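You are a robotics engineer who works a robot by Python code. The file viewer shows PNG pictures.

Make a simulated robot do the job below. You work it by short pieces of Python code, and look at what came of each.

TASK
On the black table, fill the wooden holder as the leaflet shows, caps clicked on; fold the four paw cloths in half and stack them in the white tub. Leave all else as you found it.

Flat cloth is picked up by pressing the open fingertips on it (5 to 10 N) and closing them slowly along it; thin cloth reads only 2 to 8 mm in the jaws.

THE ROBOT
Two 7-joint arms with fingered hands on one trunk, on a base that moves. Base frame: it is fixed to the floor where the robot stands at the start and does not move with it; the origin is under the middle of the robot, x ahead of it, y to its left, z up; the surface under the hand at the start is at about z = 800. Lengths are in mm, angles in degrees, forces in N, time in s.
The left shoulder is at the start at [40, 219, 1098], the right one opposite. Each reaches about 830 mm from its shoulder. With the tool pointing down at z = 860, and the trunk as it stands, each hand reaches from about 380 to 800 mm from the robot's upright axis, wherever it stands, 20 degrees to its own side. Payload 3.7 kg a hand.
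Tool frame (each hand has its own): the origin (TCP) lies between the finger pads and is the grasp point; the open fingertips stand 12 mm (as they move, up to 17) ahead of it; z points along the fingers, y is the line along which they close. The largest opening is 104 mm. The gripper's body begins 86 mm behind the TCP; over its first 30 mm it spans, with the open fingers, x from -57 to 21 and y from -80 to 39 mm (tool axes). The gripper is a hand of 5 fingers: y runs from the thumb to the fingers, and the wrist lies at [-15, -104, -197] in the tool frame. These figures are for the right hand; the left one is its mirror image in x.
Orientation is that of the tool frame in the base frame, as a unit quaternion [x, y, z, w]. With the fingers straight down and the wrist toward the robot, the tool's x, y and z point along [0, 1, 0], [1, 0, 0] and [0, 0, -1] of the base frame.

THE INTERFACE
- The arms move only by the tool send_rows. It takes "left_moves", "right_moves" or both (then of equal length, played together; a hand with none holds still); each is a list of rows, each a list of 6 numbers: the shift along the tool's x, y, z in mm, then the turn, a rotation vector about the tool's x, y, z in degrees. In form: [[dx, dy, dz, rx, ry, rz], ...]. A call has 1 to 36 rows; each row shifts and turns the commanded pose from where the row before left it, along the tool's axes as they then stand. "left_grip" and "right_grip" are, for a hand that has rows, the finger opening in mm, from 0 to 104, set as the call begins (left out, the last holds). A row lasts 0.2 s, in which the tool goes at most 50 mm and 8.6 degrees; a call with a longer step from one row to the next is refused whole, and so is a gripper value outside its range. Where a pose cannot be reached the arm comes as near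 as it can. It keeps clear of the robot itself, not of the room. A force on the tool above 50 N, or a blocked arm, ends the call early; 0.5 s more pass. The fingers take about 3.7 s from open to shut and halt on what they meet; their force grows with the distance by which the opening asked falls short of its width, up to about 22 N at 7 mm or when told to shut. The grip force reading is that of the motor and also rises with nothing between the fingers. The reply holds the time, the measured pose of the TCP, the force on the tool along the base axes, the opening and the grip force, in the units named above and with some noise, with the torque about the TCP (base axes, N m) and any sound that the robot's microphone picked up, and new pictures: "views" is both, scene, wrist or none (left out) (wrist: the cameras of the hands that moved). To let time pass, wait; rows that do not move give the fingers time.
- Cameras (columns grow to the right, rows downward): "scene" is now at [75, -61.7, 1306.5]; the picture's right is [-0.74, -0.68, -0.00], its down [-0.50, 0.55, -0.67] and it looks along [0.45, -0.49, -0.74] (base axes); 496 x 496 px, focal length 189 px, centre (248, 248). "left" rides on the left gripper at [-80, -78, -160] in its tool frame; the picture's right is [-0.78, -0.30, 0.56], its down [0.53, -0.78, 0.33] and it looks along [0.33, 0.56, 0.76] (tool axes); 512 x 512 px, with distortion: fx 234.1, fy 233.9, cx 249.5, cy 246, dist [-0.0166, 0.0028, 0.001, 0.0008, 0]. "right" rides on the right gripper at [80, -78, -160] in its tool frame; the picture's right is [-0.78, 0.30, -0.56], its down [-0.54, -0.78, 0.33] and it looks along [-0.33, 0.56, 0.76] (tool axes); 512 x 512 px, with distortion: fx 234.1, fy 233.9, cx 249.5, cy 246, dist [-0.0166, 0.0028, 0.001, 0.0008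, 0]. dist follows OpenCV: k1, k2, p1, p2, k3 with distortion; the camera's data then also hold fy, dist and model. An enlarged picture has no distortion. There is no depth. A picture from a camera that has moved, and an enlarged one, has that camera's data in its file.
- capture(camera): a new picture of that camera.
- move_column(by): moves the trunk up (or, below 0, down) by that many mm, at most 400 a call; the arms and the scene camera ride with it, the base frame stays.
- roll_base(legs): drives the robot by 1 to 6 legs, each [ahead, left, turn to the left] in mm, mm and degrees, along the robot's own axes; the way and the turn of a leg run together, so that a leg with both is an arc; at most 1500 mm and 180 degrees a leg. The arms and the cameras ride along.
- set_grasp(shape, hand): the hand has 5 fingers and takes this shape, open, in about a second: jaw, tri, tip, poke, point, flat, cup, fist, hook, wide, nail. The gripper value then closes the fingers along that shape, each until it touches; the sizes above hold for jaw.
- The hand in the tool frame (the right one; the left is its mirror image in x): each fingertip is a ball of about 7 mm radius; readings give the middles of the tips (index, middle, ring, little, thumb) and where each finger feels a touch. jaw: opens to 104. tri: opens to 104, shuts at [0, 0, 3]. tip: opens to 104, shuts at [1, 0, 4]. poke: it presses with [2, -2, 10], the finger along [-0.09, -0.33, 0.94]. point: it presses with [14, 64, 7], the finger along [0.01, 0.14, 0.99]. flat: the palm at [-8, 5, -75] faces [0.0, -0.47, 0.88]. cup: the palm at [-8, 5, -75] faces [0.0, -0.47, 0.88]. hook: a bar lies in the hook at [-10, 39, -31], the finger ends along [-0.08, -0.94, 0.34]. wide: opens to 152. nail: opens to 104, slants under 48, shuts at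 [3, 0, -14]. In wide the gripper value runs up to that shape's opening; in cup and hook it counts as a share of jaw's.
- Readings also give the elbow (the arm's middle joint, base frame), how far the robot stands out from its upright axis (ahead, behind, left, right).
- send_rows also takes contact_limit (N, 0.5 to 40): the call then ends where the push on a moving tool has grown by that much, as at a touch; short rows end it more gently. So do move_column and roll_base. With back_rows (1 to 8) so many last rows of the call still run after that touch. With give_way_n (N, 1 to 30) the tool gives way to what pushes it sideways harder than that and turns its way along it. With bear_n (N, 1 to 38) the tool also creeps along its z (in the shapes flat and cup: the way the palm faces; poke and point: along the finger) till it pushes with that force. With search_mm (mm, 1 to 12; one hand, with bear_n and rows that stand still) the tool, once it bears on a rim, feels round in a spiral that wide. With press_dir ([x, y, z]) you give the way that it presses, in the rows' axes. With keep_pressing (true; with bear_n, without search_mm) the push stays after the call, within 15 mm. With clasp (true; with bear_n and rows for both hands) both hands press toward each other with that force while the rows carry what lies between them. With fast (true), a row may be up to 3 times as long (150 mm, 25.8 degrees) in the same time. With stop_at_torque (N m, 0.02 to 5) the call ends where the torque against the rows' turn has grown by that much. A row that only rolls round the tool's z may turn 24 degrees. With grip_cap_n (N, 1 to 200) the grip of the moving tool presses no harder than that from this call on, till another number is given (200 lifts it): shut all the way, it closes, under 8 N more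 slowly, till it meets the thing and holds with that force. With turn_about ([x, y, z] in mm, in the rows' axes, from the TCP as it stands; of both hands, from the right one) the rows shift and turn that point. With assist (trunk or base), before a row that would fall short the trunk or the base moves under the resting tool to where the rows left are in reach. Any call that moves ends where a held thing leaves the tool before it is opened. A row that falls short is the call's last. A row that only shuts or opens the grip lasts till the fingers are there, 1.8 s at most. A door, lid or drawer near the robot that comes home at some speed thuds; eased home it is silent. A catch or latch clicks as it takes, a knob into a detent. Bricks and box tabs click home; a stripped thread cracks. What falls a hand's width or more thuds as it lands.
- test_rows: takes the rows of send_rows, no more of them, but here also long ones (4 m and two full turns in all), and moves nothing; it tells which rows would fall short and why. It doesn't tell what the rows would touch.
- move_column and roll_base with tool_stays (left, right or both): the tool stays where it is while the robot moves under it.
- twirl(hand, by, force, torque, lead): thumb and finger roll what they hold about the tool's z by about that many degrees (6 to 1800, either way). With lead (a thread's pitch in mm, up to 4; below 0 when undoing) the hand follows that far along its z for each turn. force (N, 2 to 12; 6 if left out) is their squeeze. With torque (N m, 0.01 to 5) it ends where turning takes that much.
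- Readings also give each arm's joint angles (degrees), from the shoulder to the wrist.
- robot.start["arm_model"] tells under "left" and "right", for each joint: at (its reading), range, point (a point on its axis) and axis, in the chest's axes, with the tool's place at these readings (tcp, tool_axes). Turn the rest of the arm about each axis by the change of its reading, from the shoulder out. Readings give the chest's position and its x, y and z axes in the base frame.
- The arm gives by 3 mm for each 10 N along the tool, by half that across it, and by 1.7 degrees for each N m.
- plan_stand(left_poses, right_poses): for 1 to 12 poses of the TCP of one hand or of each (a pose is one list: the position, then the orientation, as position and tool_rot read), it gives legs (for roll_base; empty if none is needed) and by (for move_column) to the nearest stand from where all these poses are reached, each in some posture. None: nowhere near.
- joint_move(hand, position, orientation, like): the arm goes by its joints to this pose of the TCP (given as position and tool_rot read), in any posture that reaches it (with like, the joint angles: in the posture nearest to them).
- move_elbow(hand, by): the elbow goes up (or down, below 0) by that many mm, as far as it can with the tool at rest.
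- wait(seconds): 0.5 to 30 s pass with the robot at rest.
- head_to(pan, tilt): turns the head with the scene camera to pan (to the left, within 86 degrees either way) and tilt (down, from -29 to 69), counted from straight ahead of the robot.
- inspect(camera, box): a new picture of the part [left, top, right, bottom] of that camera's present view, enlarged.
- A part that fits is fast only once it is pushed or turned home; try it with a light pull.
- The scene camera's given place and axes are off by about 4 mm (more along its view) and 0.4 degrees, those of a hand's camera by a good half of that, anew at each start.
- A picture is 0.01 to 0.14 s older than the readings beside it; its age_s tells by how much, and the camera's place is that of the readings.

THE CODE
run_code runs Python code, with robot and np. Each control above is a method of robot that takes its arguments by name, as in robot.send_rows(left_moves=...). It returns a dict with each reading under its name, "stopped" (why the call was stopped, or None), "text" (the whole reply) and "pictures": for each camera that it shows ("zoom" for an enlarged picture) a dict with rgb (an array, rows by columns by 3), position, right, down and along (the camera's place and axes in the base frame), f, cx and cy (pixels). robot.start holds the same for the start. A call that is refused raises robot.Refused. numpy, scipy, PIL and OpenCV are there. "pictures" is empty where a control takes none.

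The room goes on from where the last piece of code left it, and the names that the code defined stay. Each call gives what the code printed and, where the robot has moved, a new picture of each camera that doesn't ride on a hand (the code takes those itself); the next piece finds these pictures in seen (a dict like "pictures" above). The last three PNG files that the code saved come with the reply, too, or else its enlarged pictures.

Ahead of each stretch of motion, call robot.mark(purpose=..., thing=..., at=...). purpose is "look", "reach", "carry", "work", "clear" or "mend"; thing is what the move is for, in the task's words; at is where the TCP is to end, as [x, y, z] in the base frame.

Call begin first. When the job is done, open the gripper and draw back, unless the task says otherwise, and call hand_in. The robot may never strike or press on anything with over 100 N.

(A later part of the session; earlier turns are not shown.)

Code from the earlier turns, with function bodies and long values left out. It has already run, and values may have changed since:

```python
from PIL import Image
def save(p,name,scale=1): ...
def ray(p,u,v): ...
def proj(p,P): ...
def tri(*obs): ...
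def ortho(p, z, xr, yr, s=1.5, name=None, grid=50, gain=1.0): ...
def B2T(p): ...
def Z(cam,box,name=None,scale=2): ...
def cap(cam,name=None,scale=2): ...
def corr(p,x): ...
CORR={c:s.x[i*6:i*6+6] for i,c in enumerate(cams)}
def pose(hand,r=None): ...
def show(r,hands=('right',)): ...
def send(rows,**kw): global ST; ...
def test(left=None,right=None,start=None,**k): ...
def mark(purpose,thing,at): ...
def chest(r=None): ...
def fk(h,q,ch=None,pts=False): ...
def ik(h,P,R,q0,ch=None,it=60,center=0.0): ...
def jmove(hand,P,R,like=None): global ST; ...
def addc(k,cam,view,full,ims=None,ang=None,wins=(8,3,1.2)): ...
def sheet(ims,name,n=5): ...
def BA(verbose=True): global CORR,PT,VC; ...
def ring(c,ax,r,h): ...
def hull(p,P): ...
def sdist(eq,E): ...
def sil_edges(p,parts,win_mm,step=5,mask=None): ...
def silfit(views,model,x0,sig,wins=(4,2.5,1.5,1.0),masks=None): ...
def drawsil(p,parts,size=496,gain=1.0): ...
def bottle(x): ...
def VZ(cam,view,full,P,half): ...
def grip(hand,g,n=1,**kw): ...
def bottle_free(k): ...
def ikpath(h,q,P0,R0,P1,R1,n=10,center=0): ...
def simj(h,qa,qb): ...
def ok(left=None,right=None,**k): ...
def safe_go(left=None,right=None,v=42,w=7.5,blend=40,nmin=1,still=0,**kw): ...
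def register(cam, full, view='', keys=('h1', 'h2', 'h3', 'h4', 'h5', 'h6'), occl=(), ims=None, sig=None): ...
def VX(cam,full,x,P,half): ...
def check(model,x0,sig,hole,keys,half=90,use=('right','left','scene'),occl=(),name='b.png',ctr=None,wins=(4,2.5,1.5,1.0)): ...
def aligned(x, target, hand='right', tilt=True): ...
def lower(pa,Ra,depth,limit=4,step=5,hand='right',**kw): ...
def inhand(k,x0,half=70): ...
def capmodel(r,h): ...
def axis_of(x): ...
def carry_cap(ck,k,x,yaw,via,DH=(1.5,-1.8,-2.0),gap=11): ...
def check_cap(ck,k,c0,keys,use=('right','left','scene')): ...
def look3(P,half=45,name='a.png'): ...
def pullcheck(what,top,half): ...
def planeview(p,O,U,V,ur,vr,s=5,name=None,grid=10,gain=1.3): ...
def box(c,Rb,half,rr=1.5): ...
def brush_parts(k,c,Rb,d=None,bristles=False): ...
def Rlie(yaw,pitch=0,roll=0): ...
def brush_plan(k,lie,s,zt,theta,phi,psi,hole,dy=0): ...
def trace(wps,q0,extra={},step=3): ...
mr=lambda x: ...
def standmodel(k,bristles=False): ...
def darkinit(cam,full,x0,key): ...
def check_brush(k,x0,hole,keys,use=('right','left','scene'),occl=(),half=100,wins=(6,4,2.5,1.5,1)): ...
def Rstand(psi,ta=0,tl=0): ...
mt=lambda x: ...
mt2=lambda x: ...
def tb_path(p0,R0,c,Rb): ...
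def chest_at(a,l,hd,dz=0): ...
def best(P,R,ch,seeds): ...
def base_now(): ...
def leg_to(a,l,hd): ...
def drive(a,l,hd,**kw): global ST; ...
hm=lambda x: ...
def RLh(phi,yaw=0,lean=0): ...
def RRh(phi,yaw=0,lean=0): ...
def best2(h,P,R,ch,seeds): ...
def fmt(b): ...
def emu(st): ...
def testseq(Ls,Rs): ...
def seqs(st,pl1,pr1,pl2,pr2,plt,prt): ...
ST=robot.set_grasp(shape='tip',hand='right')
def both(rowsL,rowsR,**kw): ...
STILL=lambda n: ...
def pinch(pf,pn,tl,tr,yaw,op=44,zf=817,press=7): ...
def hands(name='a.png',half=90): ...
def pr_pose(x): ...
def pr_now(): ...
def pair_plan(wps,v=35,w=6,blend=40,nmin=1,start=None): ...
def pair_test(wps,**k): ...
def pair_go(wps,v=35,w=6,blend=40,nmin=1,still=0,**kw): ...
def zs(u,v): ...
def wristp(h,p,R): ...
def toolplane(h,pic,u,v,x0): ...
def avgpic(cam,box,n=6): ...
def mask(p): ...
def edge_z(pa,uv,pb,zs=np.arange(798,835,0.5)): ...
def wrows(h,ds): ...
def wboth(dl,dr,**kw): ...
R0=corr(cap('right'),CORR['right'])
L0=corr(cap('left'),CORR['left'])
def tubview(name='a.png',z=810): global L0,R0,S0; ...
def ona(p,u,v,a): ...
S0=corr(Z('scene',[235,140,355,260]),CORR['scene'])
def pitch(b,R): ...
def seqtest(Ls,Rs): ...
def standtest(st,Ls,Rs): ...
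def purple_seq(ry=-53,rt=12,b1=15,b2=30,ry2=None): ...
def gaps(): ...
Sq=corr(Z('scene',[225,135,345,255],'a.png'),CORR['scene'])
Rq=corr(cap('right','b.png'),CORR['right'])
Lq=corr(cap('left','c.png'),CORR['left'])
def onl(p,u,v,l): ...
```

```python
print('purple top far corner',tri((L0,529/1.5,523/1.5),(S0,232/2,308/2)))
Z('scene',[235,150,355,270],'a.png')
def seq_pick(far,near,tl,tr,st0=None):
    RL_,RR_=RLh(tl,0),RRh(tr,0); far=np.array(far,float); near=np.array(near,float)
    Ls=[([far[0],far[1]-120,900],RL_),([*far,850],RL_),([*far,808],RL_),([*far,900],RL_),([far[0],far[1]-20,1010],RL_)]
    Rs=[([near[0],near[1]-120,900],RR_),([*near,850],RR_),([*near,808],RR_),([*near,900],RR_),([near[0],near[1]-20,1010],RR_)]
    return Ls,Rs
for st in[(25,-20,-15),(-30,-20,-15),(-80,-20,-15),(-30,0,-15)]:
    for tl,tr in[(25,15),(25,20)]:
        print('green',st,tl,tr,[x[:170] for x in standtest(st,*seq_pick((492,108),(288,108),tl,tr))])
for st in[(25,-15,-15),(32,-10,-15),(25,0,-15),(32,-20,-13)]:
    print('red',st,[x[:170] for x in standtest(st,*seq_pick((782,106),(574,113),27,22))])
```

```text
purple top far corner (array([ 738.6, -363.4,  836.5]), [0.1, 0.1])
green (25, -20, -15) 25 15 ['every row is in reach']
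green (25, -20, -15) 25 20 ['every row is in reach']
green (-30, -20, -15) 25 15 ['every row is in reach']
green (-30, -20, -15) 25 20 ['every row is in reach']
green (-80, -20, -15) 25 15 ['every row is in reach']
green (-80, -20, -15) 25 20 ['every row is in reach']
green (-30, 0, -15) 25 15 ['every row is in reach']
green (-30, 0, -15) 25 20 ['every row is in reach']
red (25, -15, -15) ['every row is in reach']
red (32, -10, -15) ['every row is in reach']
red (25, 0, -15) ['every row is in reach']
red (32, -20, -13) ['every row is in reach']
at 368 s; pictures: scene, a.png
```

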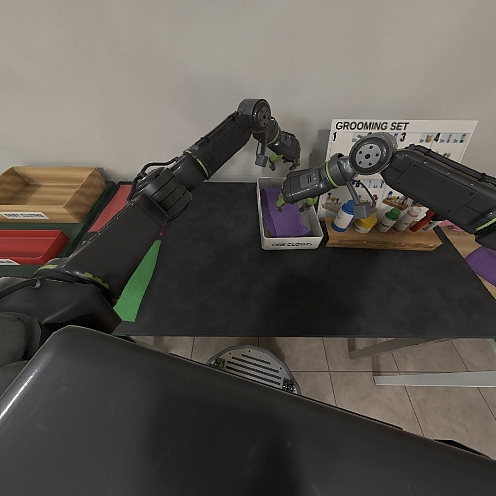

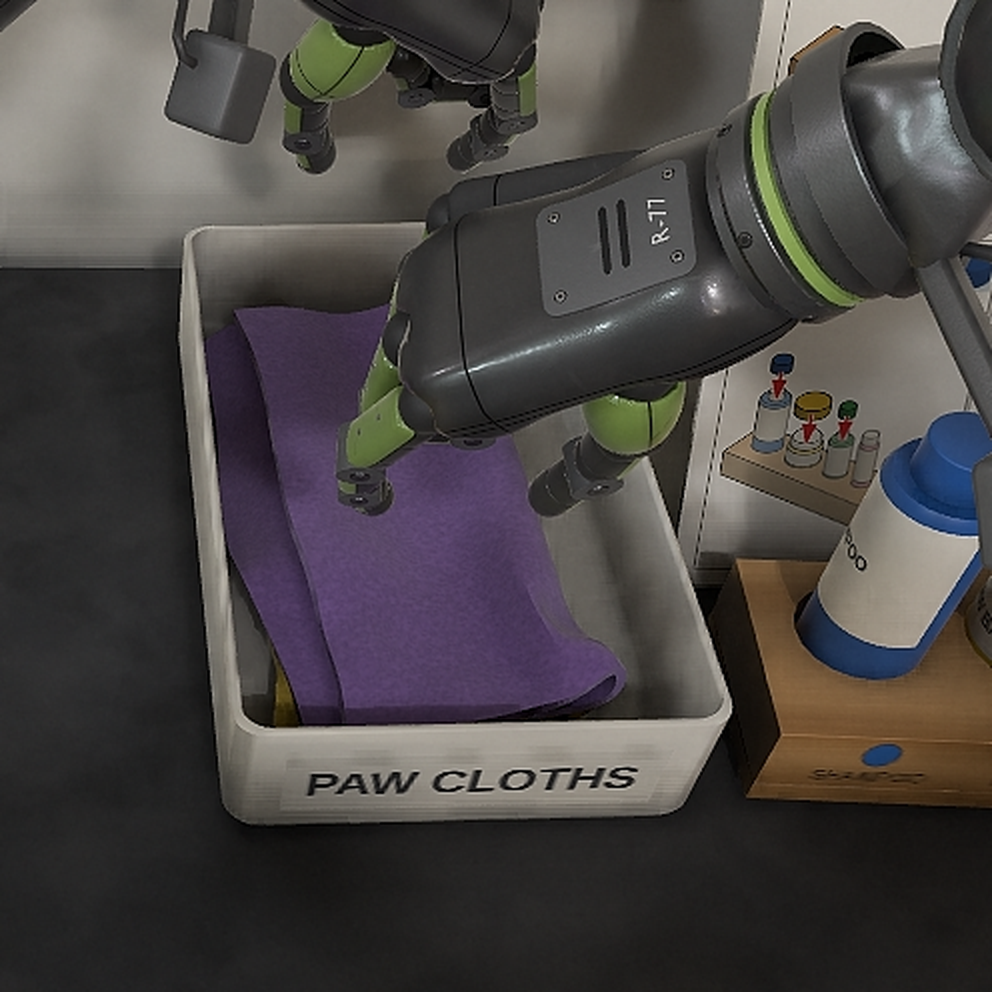

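```python
mark('reach','green paw cloth',[492,108,812])
drive(-30,-25,-15)
Sg=corr(cap('scene','s.png'),CORR['scene']); Lq=corr(cap('left'),CORR['left']); Rq=corr(cap('right'),CORR['right'])
uv=proj(Sg,np.array([[250,240,800],[250,-40,800],[530,240,800],[530,-40,800]])); print(uv)
Image.fromarray(np.hstack([ortho(p,800,(220,840),(-60,270),1.4,grid=25,gain=1.4) for p in (Sg,Rq)])).save('b.png')
```

```text
left p [ 675.3 -149.4  920.1] eul [ 27.2  -0.2 -90.1] F [ 0.7 -0.6 -0.4] open 45.6 grip 0.1 q [ 77.  11. -55.  48.  70. -61. -57.]
right p [ 474.2 -154.7  919.5] eul [-21.9   0.2  90. ] F [ 0.3 -0.5 -0.1] open 45.2 grip 0.0 q [ 87.  30. -83.  91. 101. -56. -56.]
t 370.7 stopped None []
leg [-129.8  246.9   -0.2] base [-29.  -23.5] -15.0 elbows [ 377.9  142.9 1039.9] [ 193.7 -453.3 1083.1] [750.0, 380.0, 340.0, 430.0]
[[145.2 300.3]
 [250.8 300.7]
 [170.5 222.4]
 [250.4 222.7]]
at 371 s; pictures: scene, s.png, b.png
```

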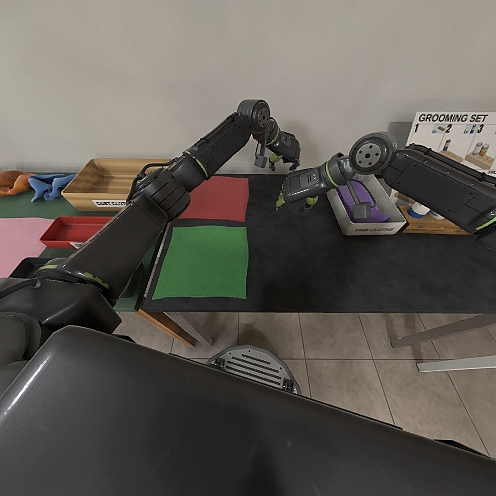

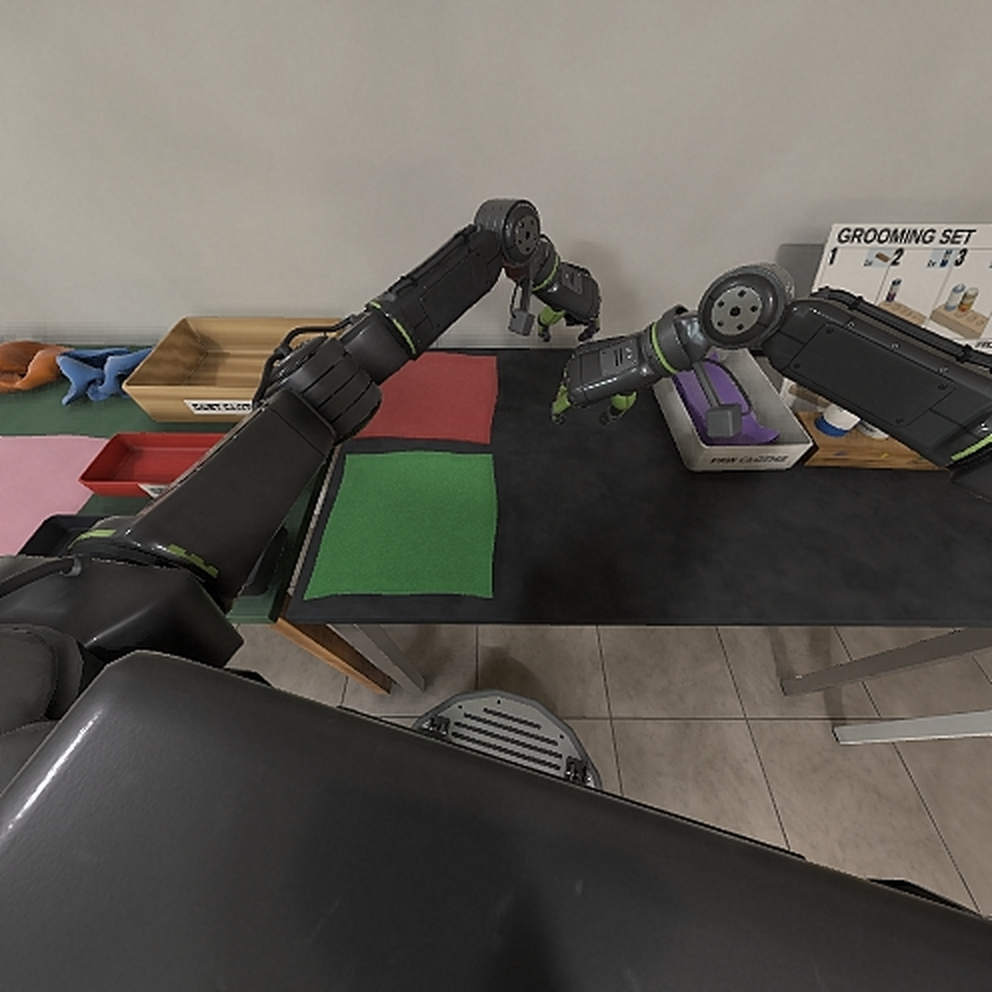

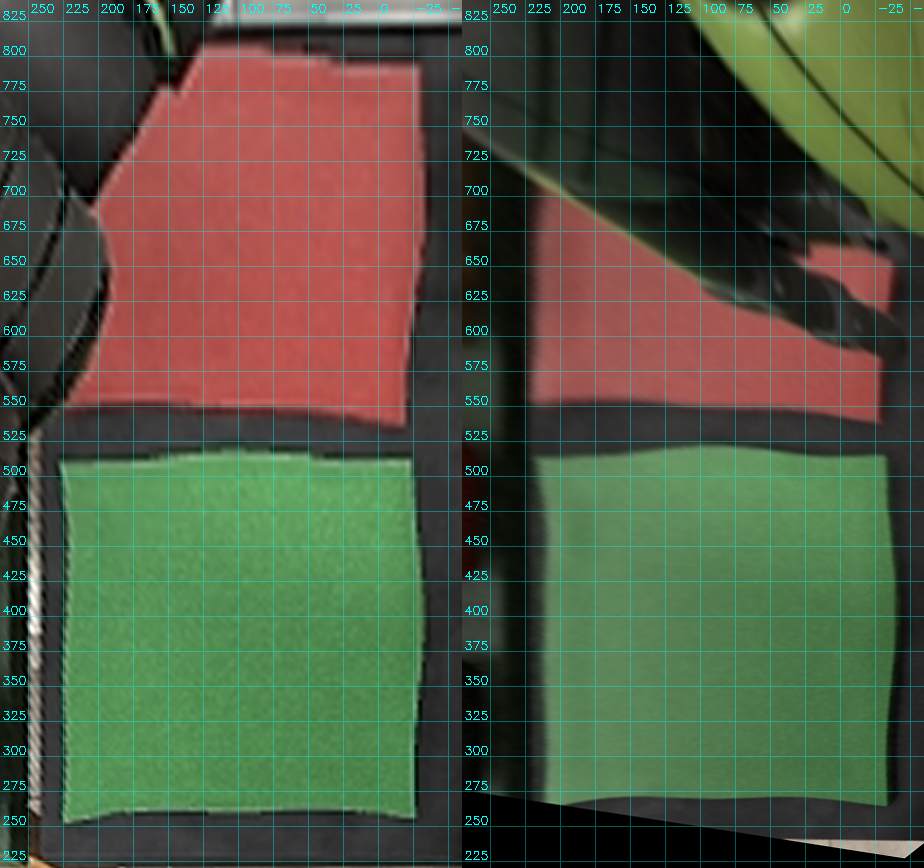

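```python
safe_go(left=[([500,85,900],RLh(25,0),40),([482,109,850],RLh(25,0))],right=[([300,85,900],RRh(18,0),40),([281,109,850],RRh(18,0))],v=36)
Lq=corr(cap('left'),CORR['left']); Rq=corr(cap('right'),CORR['right']); Sg=corr(Z('scene',[140,200,260,320]),CORR['scene'])
Image.fromarray(np.hstack([ortho(p,800,(230,550),(-50,250),1.6,grid=25,gain=1.4) for p in (Lq,Sg,Rq)])).save('b.png')
```

```text
left p [481.5 110.4 850. ] eul [ 25.2  -0.1 -90. ] F [ 0.3 -0.1 -0.6] open 45.6 grip 0.0 q [ 40.  71. -44. 118.  81. -51. -45.]
right p [280.8 109.4 850.3] eul [-17.8  -0.2  90.2] F [ 0.3 -0.8  0. ] open 45.2 grip 0.0 q [ 80.  -3. -94. 112.  56. -56.  11.]
t 374.1 stopped None ["left joints allow a turn about the tool's z of: [200.0, -70.0]", "right joints allow a turn about the tool's z of: [60.0, -80.0]"]
at 374 s; pictures: scene, b.png
```

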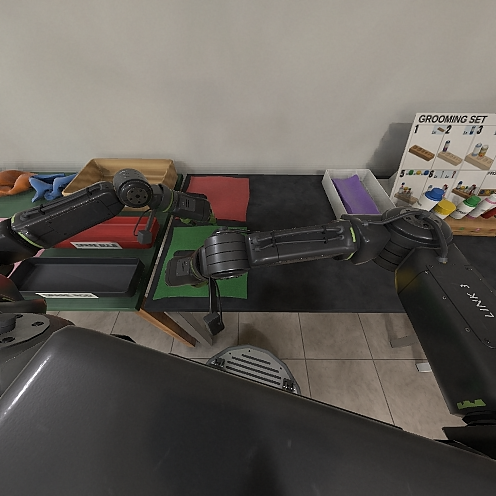

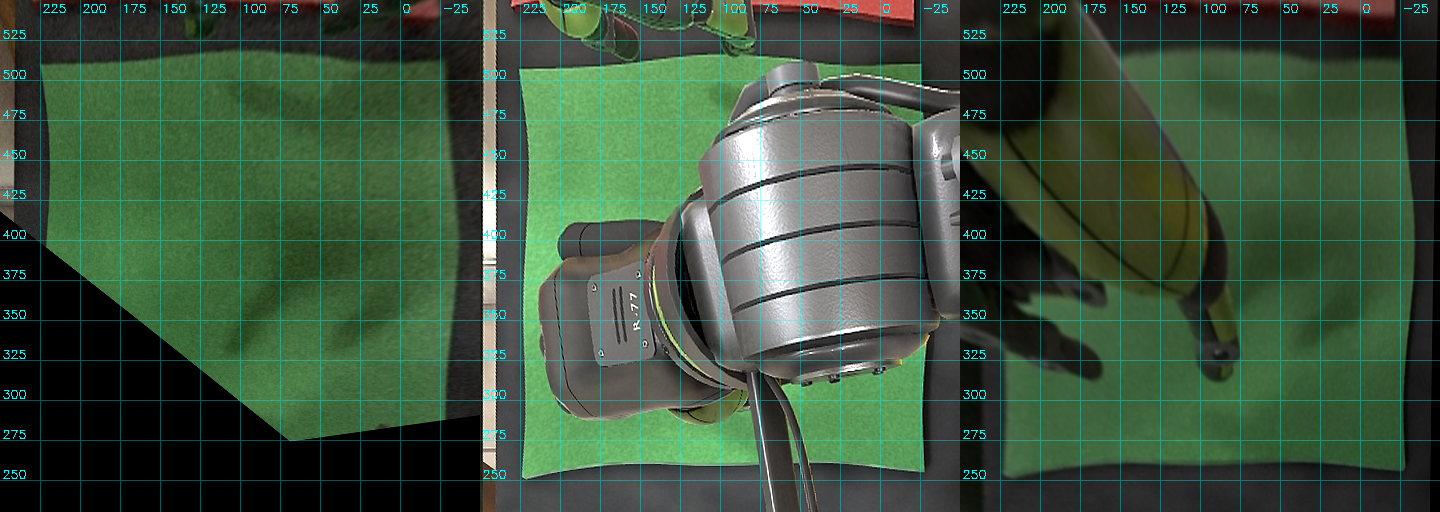

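```python
print(pose('left'),pose('right'),base_now())
```

```text
(array([481.5, 110.4, 850. ]), array([[ 0.9,  0. ,  0.4],
       [ 0. , -1. , -0. ],
       [ 0.4,  0. , -0.9]])) (array([280.8, 109.4, 850.3]), array([[-1. , -0. ,  0.3],
       [-0. ,  1. ,  0. ],
       [-0.3,  0. , -1. ]])) (array([-29. , -23.6]), -15.0)
at 374 s; pictures: none, as the robot has not moved
```

```python
Lg=corr(cap('left'),CORR['left']); Rg=corr(cap('right'),CORR['right']); Sg=corr(cap('scene'),CORR['scene'])
Image.fromarray(np.hstack([ortho(p,798,(220,560),(-70,270),1.5,grid=25,gain=1.4) for p in (Lg,Sg,Rg)])).save('a.png')
Image.fromarray(Sg['rgb']).resize((992,992)).save('b.png')
```

```text
at 374 s; pictures: a.png, b.png
```

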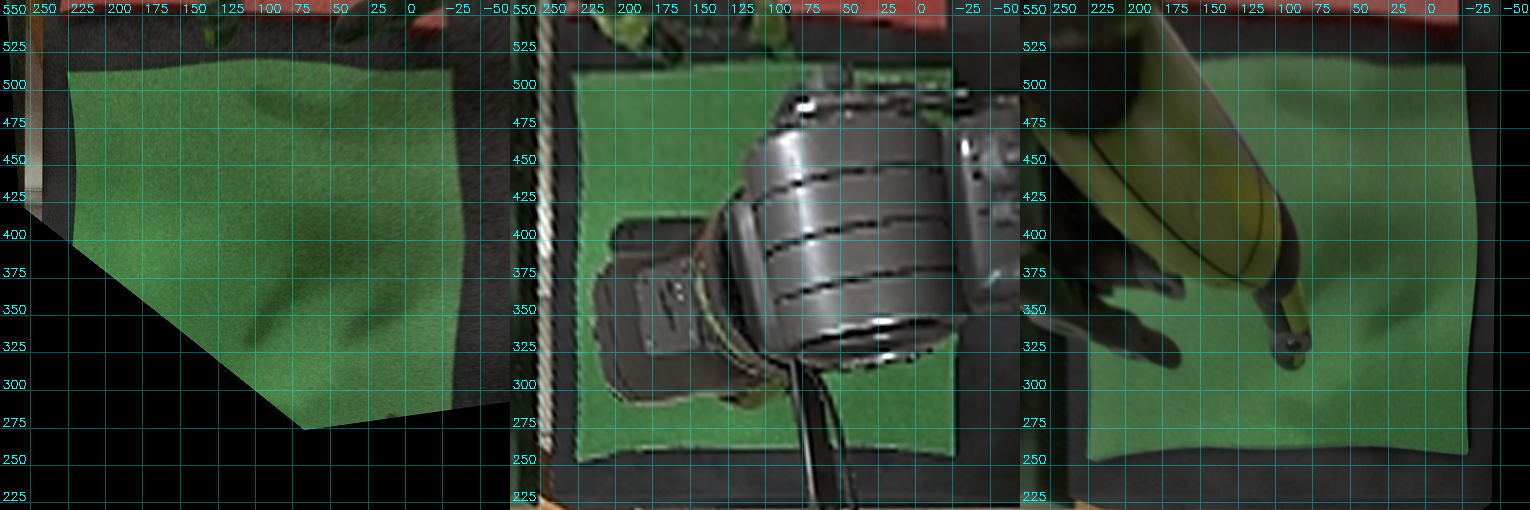

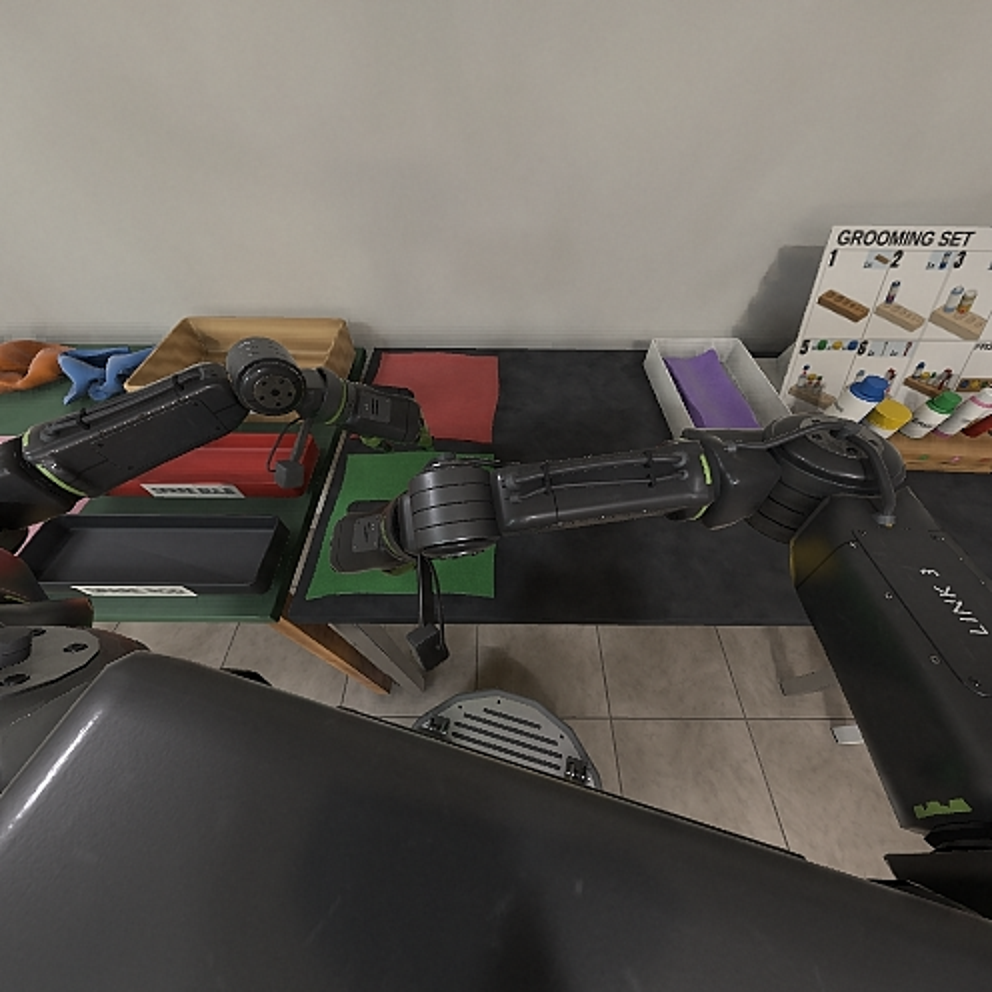

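```python
mark('reach','green paw cloth',[488,109,812])
safe_go(left=[(np.array([488,109,817.]),RLh(25,0))],right=[(np.array([285,108.5,816.]),RRh(18,0))],v=20,nmin=2)
both(STILL(7),STILL(7),bear_n=7)
print(pose('left')[0],pose('right')[0])
```

```text
left p [488.4 107.5 817.5] eul [ 24.6   0.3 -90. ] F [ 0.3 -0.3 -0.6] open 45.6 grip 0.0 q [ 38.  68. -46. 115.  78. -49. -47.]
right p [285.  108.1 815.8] eul [-18.3   0.4  89.8] F [ 0.3 -0.5  0. ] open 45.2 grip 0.2 q [ 70.  -2. -93. 109.  49. -60.   6.]
t 375.5 stopped None ["left joints allow a turn about the tool's z of: [200.0, -70.0]", "right joints allow a turn about the tool's z of: [60.0, -80.0]"]
left p [490.9 107.1 811.6] eul [ 24.8   0.1 -89.9] F [-3.7  0.9  5.8] open 43.3 grip 0.1 q [ 37.  68. -46. 113.  78. -48. -48.]
right p [285.4 108.1 811.2] eul [-18.3   0.2  89.9] F [-2.5 -2.1  6.8] open 44.8 grip 0.0 q [ 70.  -2. -93. 109.  49. -59.   5.]
t 377.4 stopped None ['left_mean force: [-2.05, 0.97, 3.53]', 'right_mean force: [-2.17, -0.56, 4.51]', "left joints allow a turn about the tool's z of: [200.0, -70.0]", "right joints allow a turn about the tool's z of: [70.0, -80.0]"]
[490.9 107.1 811.6] [285.4 108.1 811.2]
at 377 s; pictures: scene
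```

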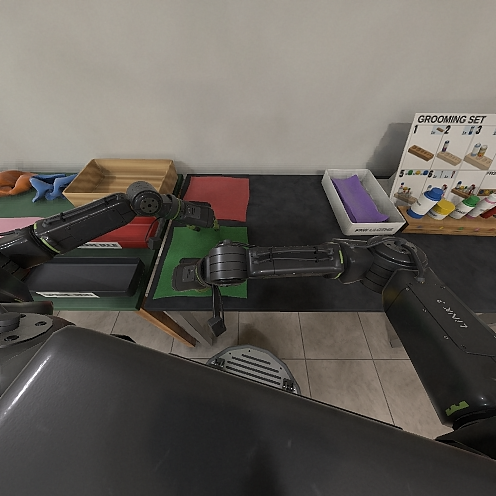

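```python
both(STILL(9),STILL(9),left_grip=0,right_grip=0,bear_n=7,grip_cap_n=16)
print(gaps(),pr_now())
hands('a.png',110)
Lg=corr(cap('left'),CORR['left']); Rg=corr(cap('right'),CORR['right']); Sg=corr(cap('scene'),CORR['scene'])
Image.fromarray(np.hstack([ortho(p,798,(220,560),(-70,270),1.5,grid=25,gain=1.4) for p in (Lg,Sg,Rg)])).save('b.png')
```

```text
left p [491.7 106.5 811.4] eul [ 24.8   0.1 -89.9] F [-3.5 -0.2  6.9] open 0.0 grip 16.2 q [ 37.  68. -46. 113.  78. -48. -48.]
right p [286.4 108.9 810.2] eul [-18.4   0.   89.9] F [-1.   1.1  5.4] open 14.1 grip 16.1 q [ 70.  -2. -93. 108.  49. -59.   5.]
t 381.5 stopped None ['left_mean force: [-2.96, 1.03, 6.98]', 'right_mean force: [-0.38, 0.92, 7.53]', "left joints allow a turn about the tool's z of: [200.0, -70.0]", "right joints allow a turn about the tool's z of: [70.0, -80.0]"]
left [-2.5 -3.9  2. ] [ -0.2 -17.5   4.6]
right [ 0.4 12.3  3.2] [ 1.4 -5.8 -0.3]
[14.0, 18.5] [389.1 107.7 810.8  -0.7 205.3  24.8  18.4   1.2]
at 381 s; pictures: scene, a.png, b.png
```

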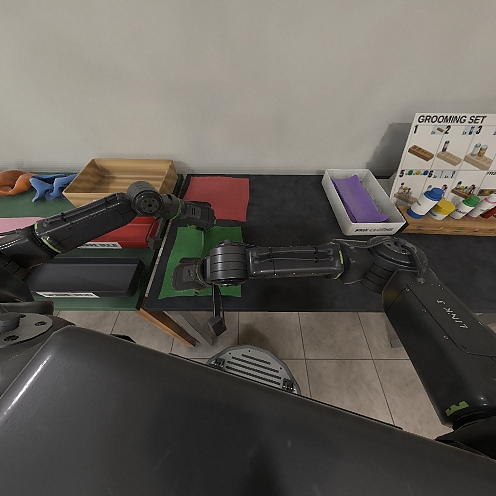

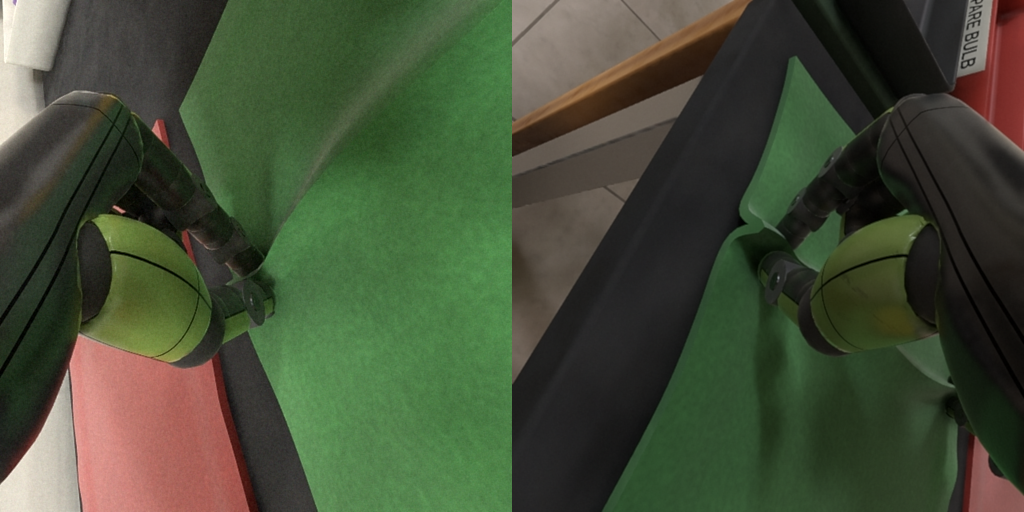

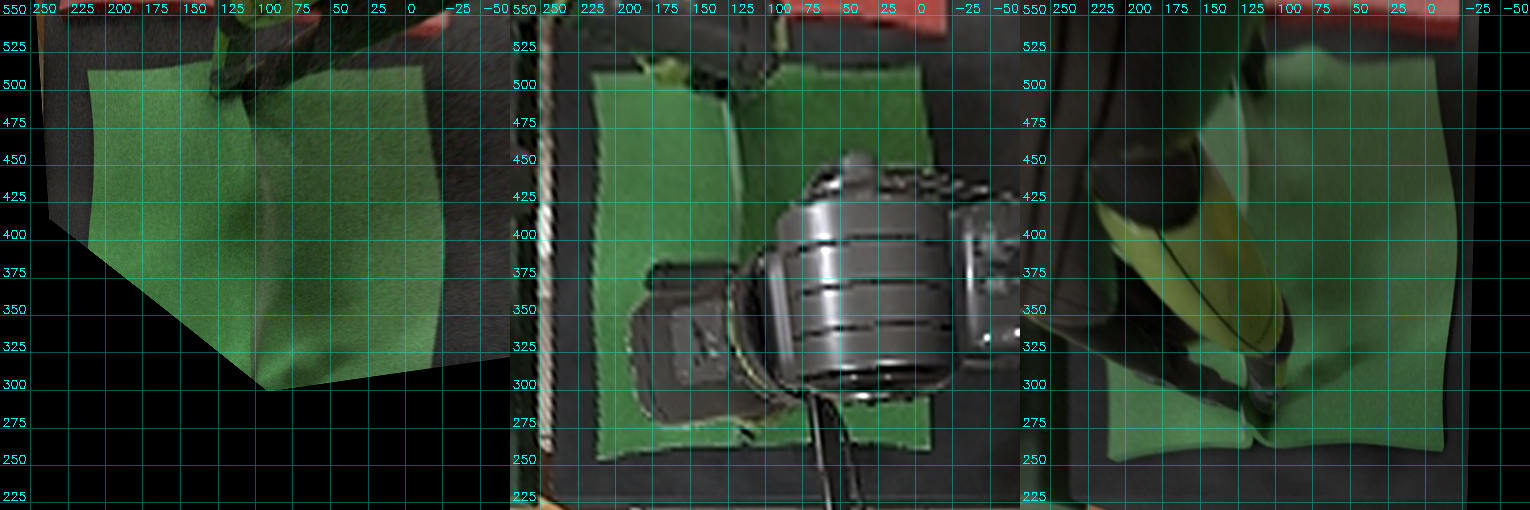

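```python
mark('carry','green paw cloth',[733,-462,868])
P=pr_now(); print(P)
print(pair_test([[P[0],P[1],950,P[3],P[4]+2,25,18.4,1]]))
pair_go([[P[0],P[1],950,P[3],P[4]+2,25,18.4,1]],v=25)
print(gaps(),pr_now())
ims=[cap(c)['rgb'] for c in('left','right')]
Image.fromarray(np.hstack(ims)).save('a.png')
```

```text
[389.1 107.7 810.8  -0.7 205.3  24.8  18.4   1.2]
(6, ['every row is in reach'])
left p [494.4 107.1 946.6] eul [ 24.7  -0.2 -90.8] F [-1.4 -0.3 -1.1] open 0.0 grip 16.0 q [ 54.  68. -39. 115.  89. -67. -43.]
right p [287.3 108.6 945.6] eul [-18.    0.1  89.3] F [ 1.7 -0.6 -0.1] open 10.3 grip 15.9 q [ 98.  -3. -87. 111.  73. -56.  12.]
t 383.5 stopped None ["left joints allow a turn about the tool's z of: [170.0, -70.0]", "right joints allow a turn about the tool's z of: [60.0, -80.0]"]
left [-2.8 -2.9  2.1] [  1.3 -16.9   4.6]
right [ 1.1 10.6  2.9] [-0.4 -3.8  1.5]
[14.8, 14.5] [390.8 107.8 946.1  -0.4 207.1  24.7  18.    1. ]
at 383 s; pictures: scene, a.png
```

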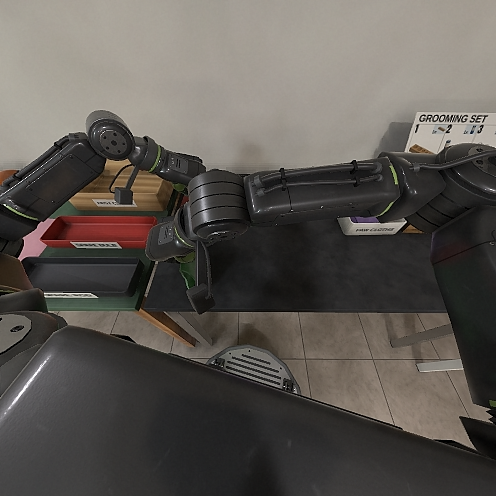

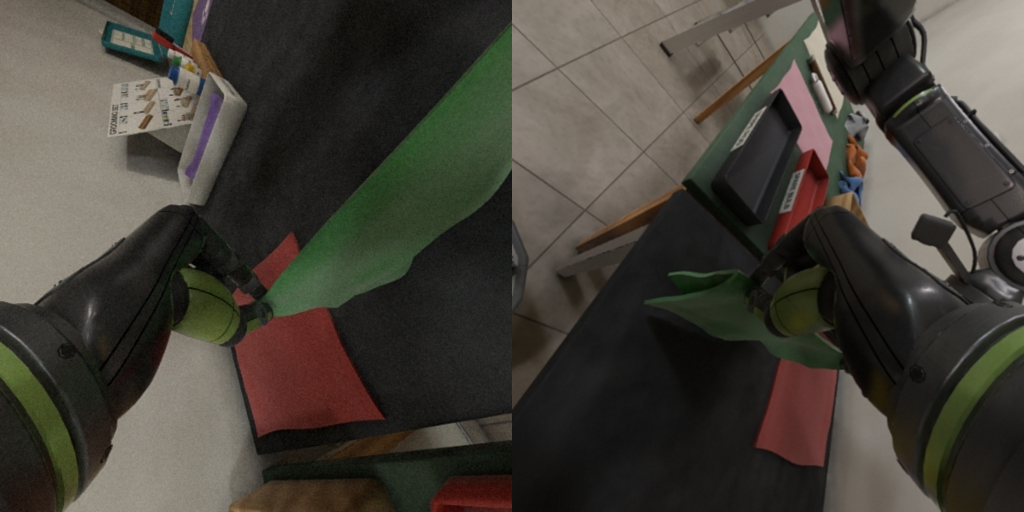

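```python
print(pair_test([[572,-92,1015,0,207,25,18.4,1]]))
print(ST['chest'] if 'chest' in ST else [k for k in ST if 'chest' in k or 'column' in k or 'trunk' in k])
import inspect as _i
```

```text
(10, ['every row is in reach'])
['trunk travel left (down, up)', 'chest position', 'chest axes']
at 387 s; pictures: scene
```

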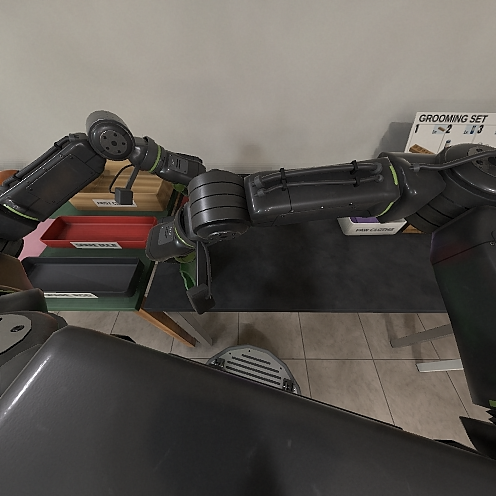

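```python
pair_go([[572,-90,1015,0,207,25,18.4,1]],v=35)
print(gaps(),pr_now(),B2T(ST['right_elbow']),B2T(ST['left_elbow']))
```

```text
left p [ 674.9  -92.  1016.4] eul [ 25.6   0.3 -90. ] F [-2.2 -0.3 -1. ] open 0.0 grip 15.7 q [ 85.  17. -51.  52.  74. -74. -57.]
right p [ 468.8  -92.1 1015.2] eul [-18.4  -0.3  89.7] F [ 2.9 -0.  -0.3] open 10.3 grip 16.0 q [ 94.  19. -76.  85. 104. -66. -45.]
t 389.2 stopped None ["left joints allow a turn about the tool's z of: [20.0, -70.0]", "right joints allow a turn about the tool's z of: [210.0, -120.0]"]
left [-2.8 -2.9  2.1] [  1.3 -16.9   4.6]
right [ 1.1 10.6  2.9] [-0.4 -3.8  1.5]
[14.8, 14.5] [ 571.8  -92.1 1015.8    0.   206.1   25.6   18.4    1.2] [ 227.  -404.7 1126.9] [ 385.3  175.3 1085.9]
at 389 s; pictures: scene
```

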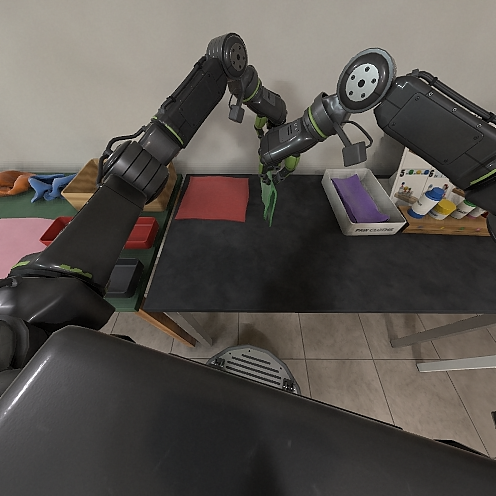

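```python
Sr=corr(Z('scene',[160,160,270,240]),CORR['scene'])
ortho(Sr,798,(500,850),(-70,270),2.5,name='b.png',grid=25,gain=1.3)
drive(32,-297,-15)
print(gaps(),pr_now())
tubview('a.png',825)
```

```text
left p [ 738.6 -364.4 1016.3] eul [ 25.8   0.3 -89.9] F [-2.7  0.1 -0.7] open 0.0 grip 15.9 q [ 85.  17. -51.  52.  74. -74. -56.]
right p [ 532.7 -363.9 1015.4] eul [-18.5  -0.3  89.9] F [ 3.1 -0.7 -0.5] open 10.3 grip 15.6 q [ 94.  19. -76.  85. 104. -66. -45.]
t 392.4 stopped None []
leg [ 129.6 -248.3    0. ] base [  35.9 -293.2] -15.299999999999997 elbows [ 449.1  -96.3 1085.9] [ 290.1 -676.7 1127.1] [730.0, 380.0, 380.0, 370.0]
left [-2.8 -2.9  2.1] [  1.3 -16.9   4.6]
right [ 1.1 10.6  2.9] [-0.4 -3.8  1.5]
[14.8, 14.5] [ 635.6 -364.1 1015.8   -0.1  205.9   25.8   18.5    0.9]
at 392 s; pictures: scene, b.png, a.png
```

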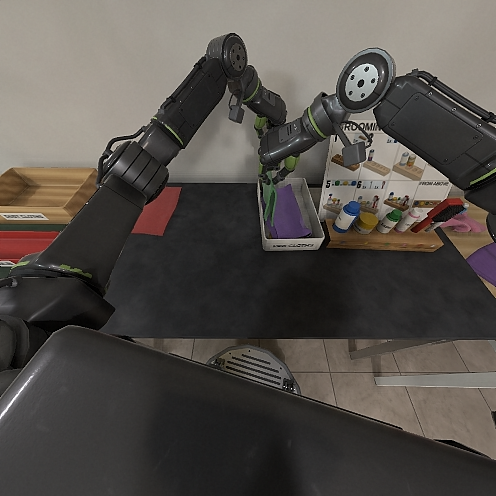

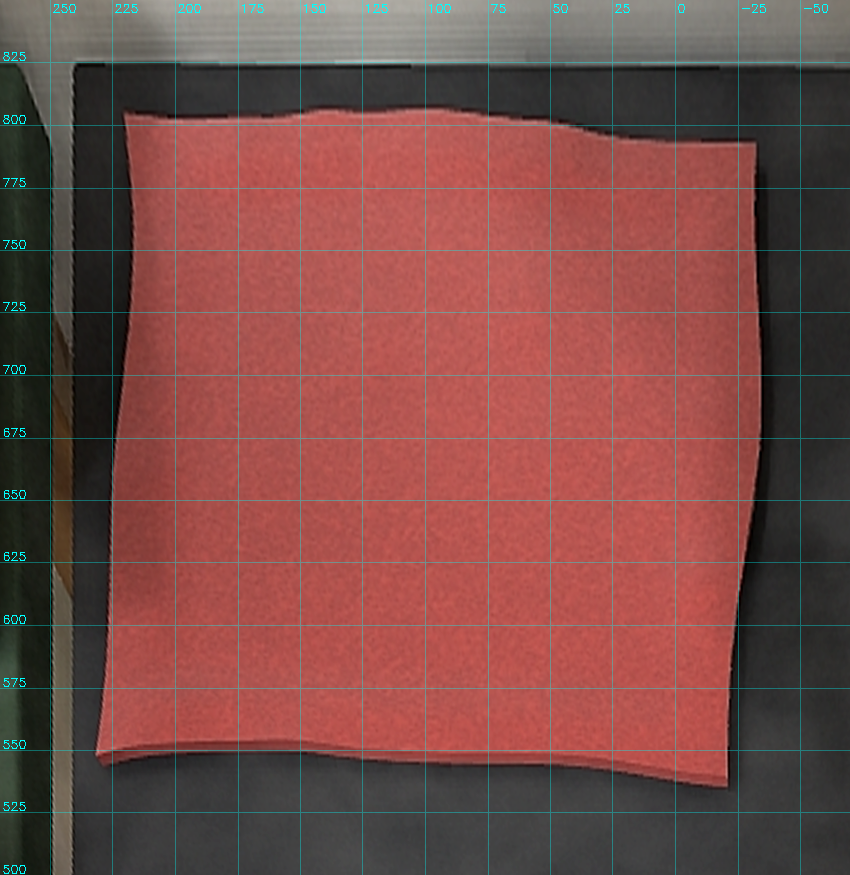

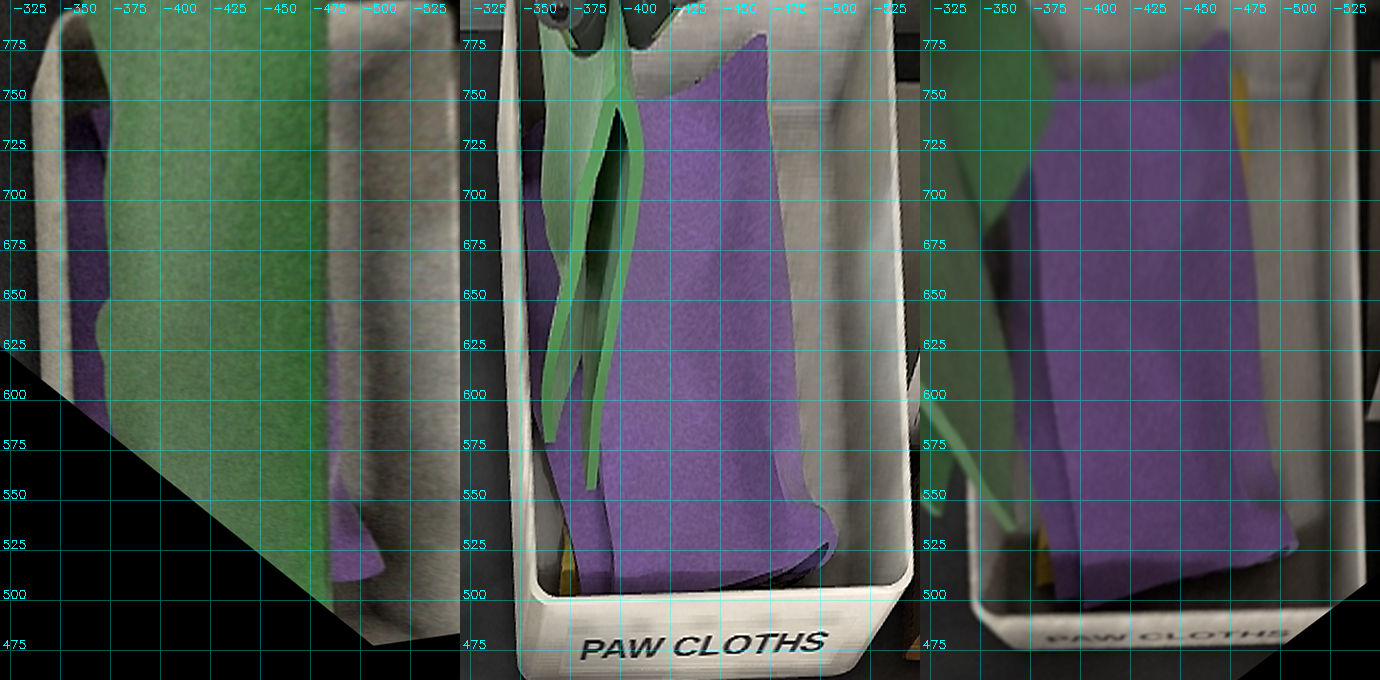

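```python
def tri2(p1,q1,p2,q2):
    # q: points (3D) on rays
    A=np.zeros((3,3));b=np.zeros(3)
    for p,q in((p1,q1),(p2,q2)):
        o=np.array(p['position'],float); d=np.array(q,float)-o; d/=np.linalg.norm(d); M=np.eye(3)-np.outer(d,d); A+=M; b+=M@o
    return np.linalg.solve(A,b)
print(S0['position'],R0['position'],L0['position'])
print('right half near',tri2(S0,[556,-386,825],R0,[535,-367,825]))
print('left half near',tri2(S0,[579,-365,825],R0,[543,-330,825]))
Image.fromarray(np.hstack([L0['rgb'],R0['rgb']])).resize((1800,900)).save('a.png')
Image.fromarray(S0['rgb']).save('b.png')
```

```text
[ 137.4 -303.  1291.1] [ 403.9 -442.5 1142.1] [ 595.7 -286.6 1125.1]
right half near [ 516.3 -377.9  869.5]
left half near [ 511.6 -355.4  896.3]
at 392 s; pictures: a.png, b.png
```

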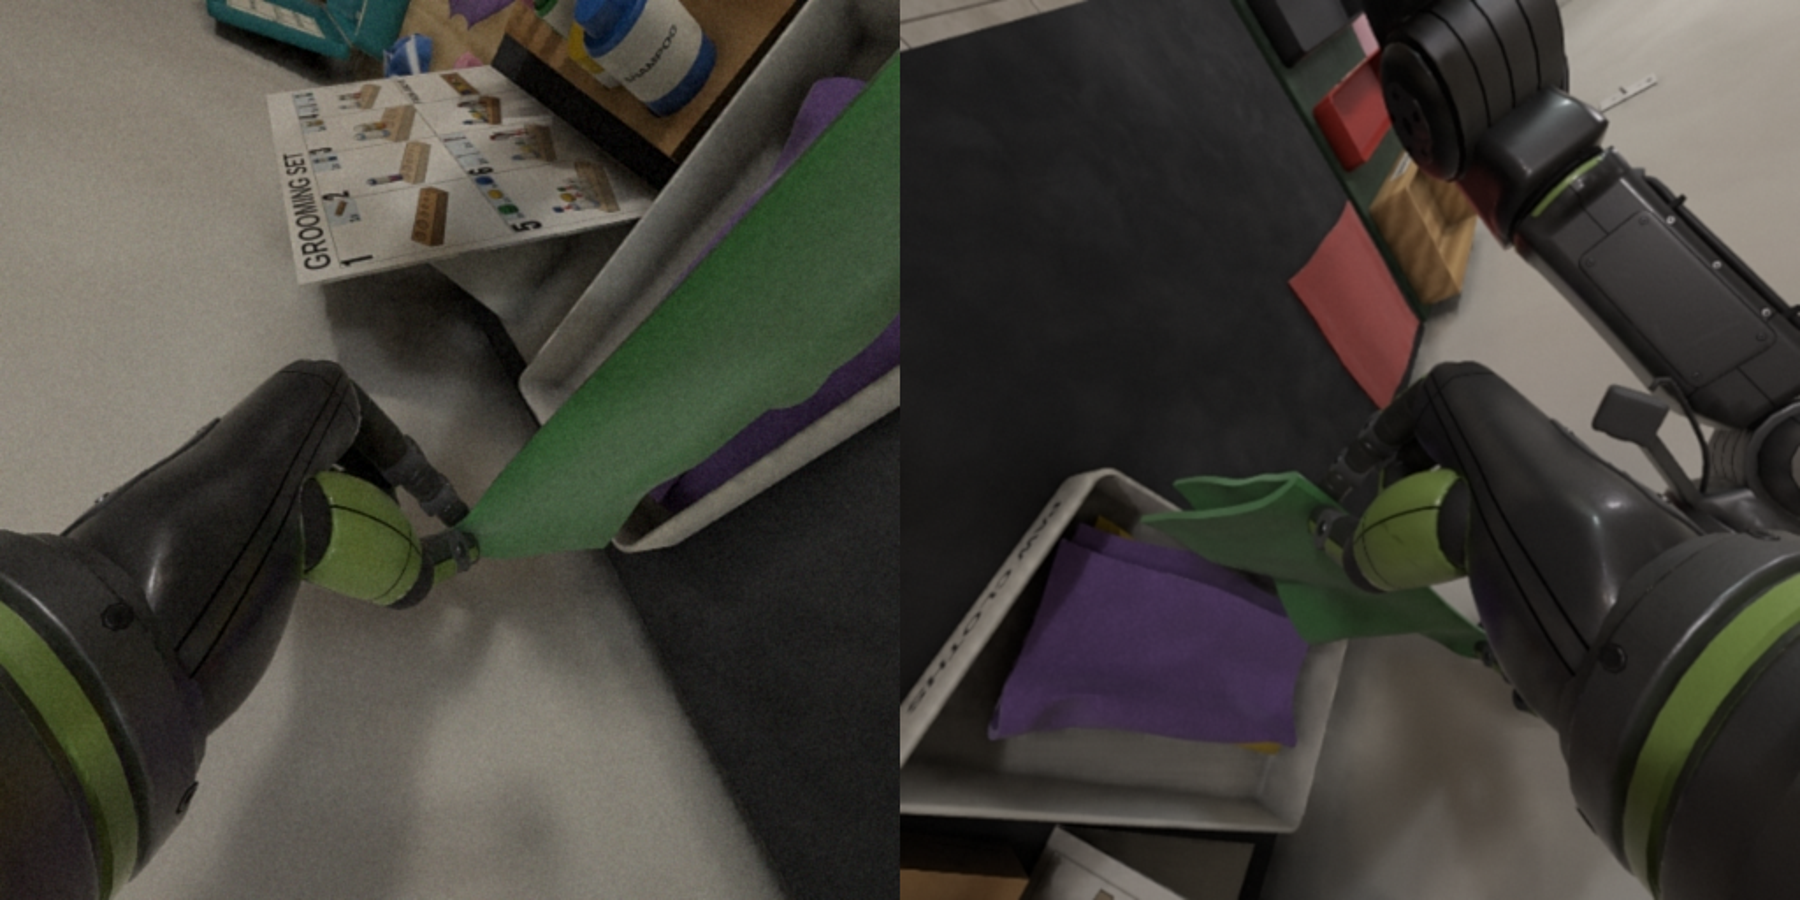

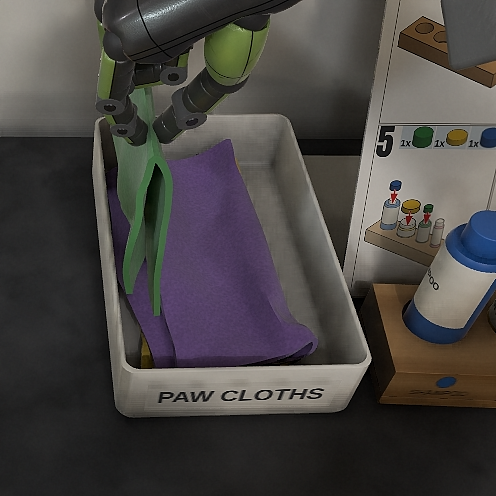

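```python
k=512/900
print('R half',tri((S0,157,314),(R0,242*k,519*k)))
print('L half',tri((S0,128,293),(R0,275*k,483*k)))
print('apex end',tri((S0,156,150),(R0,393*k,474*k)))
print('purple top near corner',tri((S0,175,367),(R0,162*k,540*k)))
print('purple far fold tip',tri((S0,230,138),(R0,393*k,745*k)))
print('purple near fold',tri((S0,317,347),(R0,92*k,735*k)))
print('rim near-left',tri((S0,122,368),(R0,205*k,470*k)))
Zr=Z('right',[110,240,290,420]); Image.fromarray(Zr['rgb']).resize((1000,1000)).save('a.png')
Zs=Z('scene',[250,165,330,245]); Image.fromarray(Zs['rgb']).resize((1000,1000)).save('b.png')
Zr=corr(Zr,CORR['right']); Zs=corr(Zs,CORR['scene']); print(Zr['rgb'].shape,Zs['rgb'].shape)
```

```text
R half (array([ 516.9, -377.4,  870.3]), [0.8, 0.8])
L half (array([ 512.3, -354.4,  896.3]), [0.4, 0.4])
apex end (array([ 507.8, -361.5, 1013.6]), [2.1, 2.1])
purple top near corner (array([ 499.7, -399. ,  825.3]), [4.6, 4.6])
purple far fold tip (array([ 783.1, -473.1,  825.1]), [0.5, 0.5])
purple near fold (array([ 529.9, -509.4,  817.7]), [0.8, 0.8])
rim near-left (array([ 489. , -354. ,  841.1]), [0.6, 0.6])
(512, 512, 3) (496, 496, 3)
at 396 s; pictures: a.png, b.png
```

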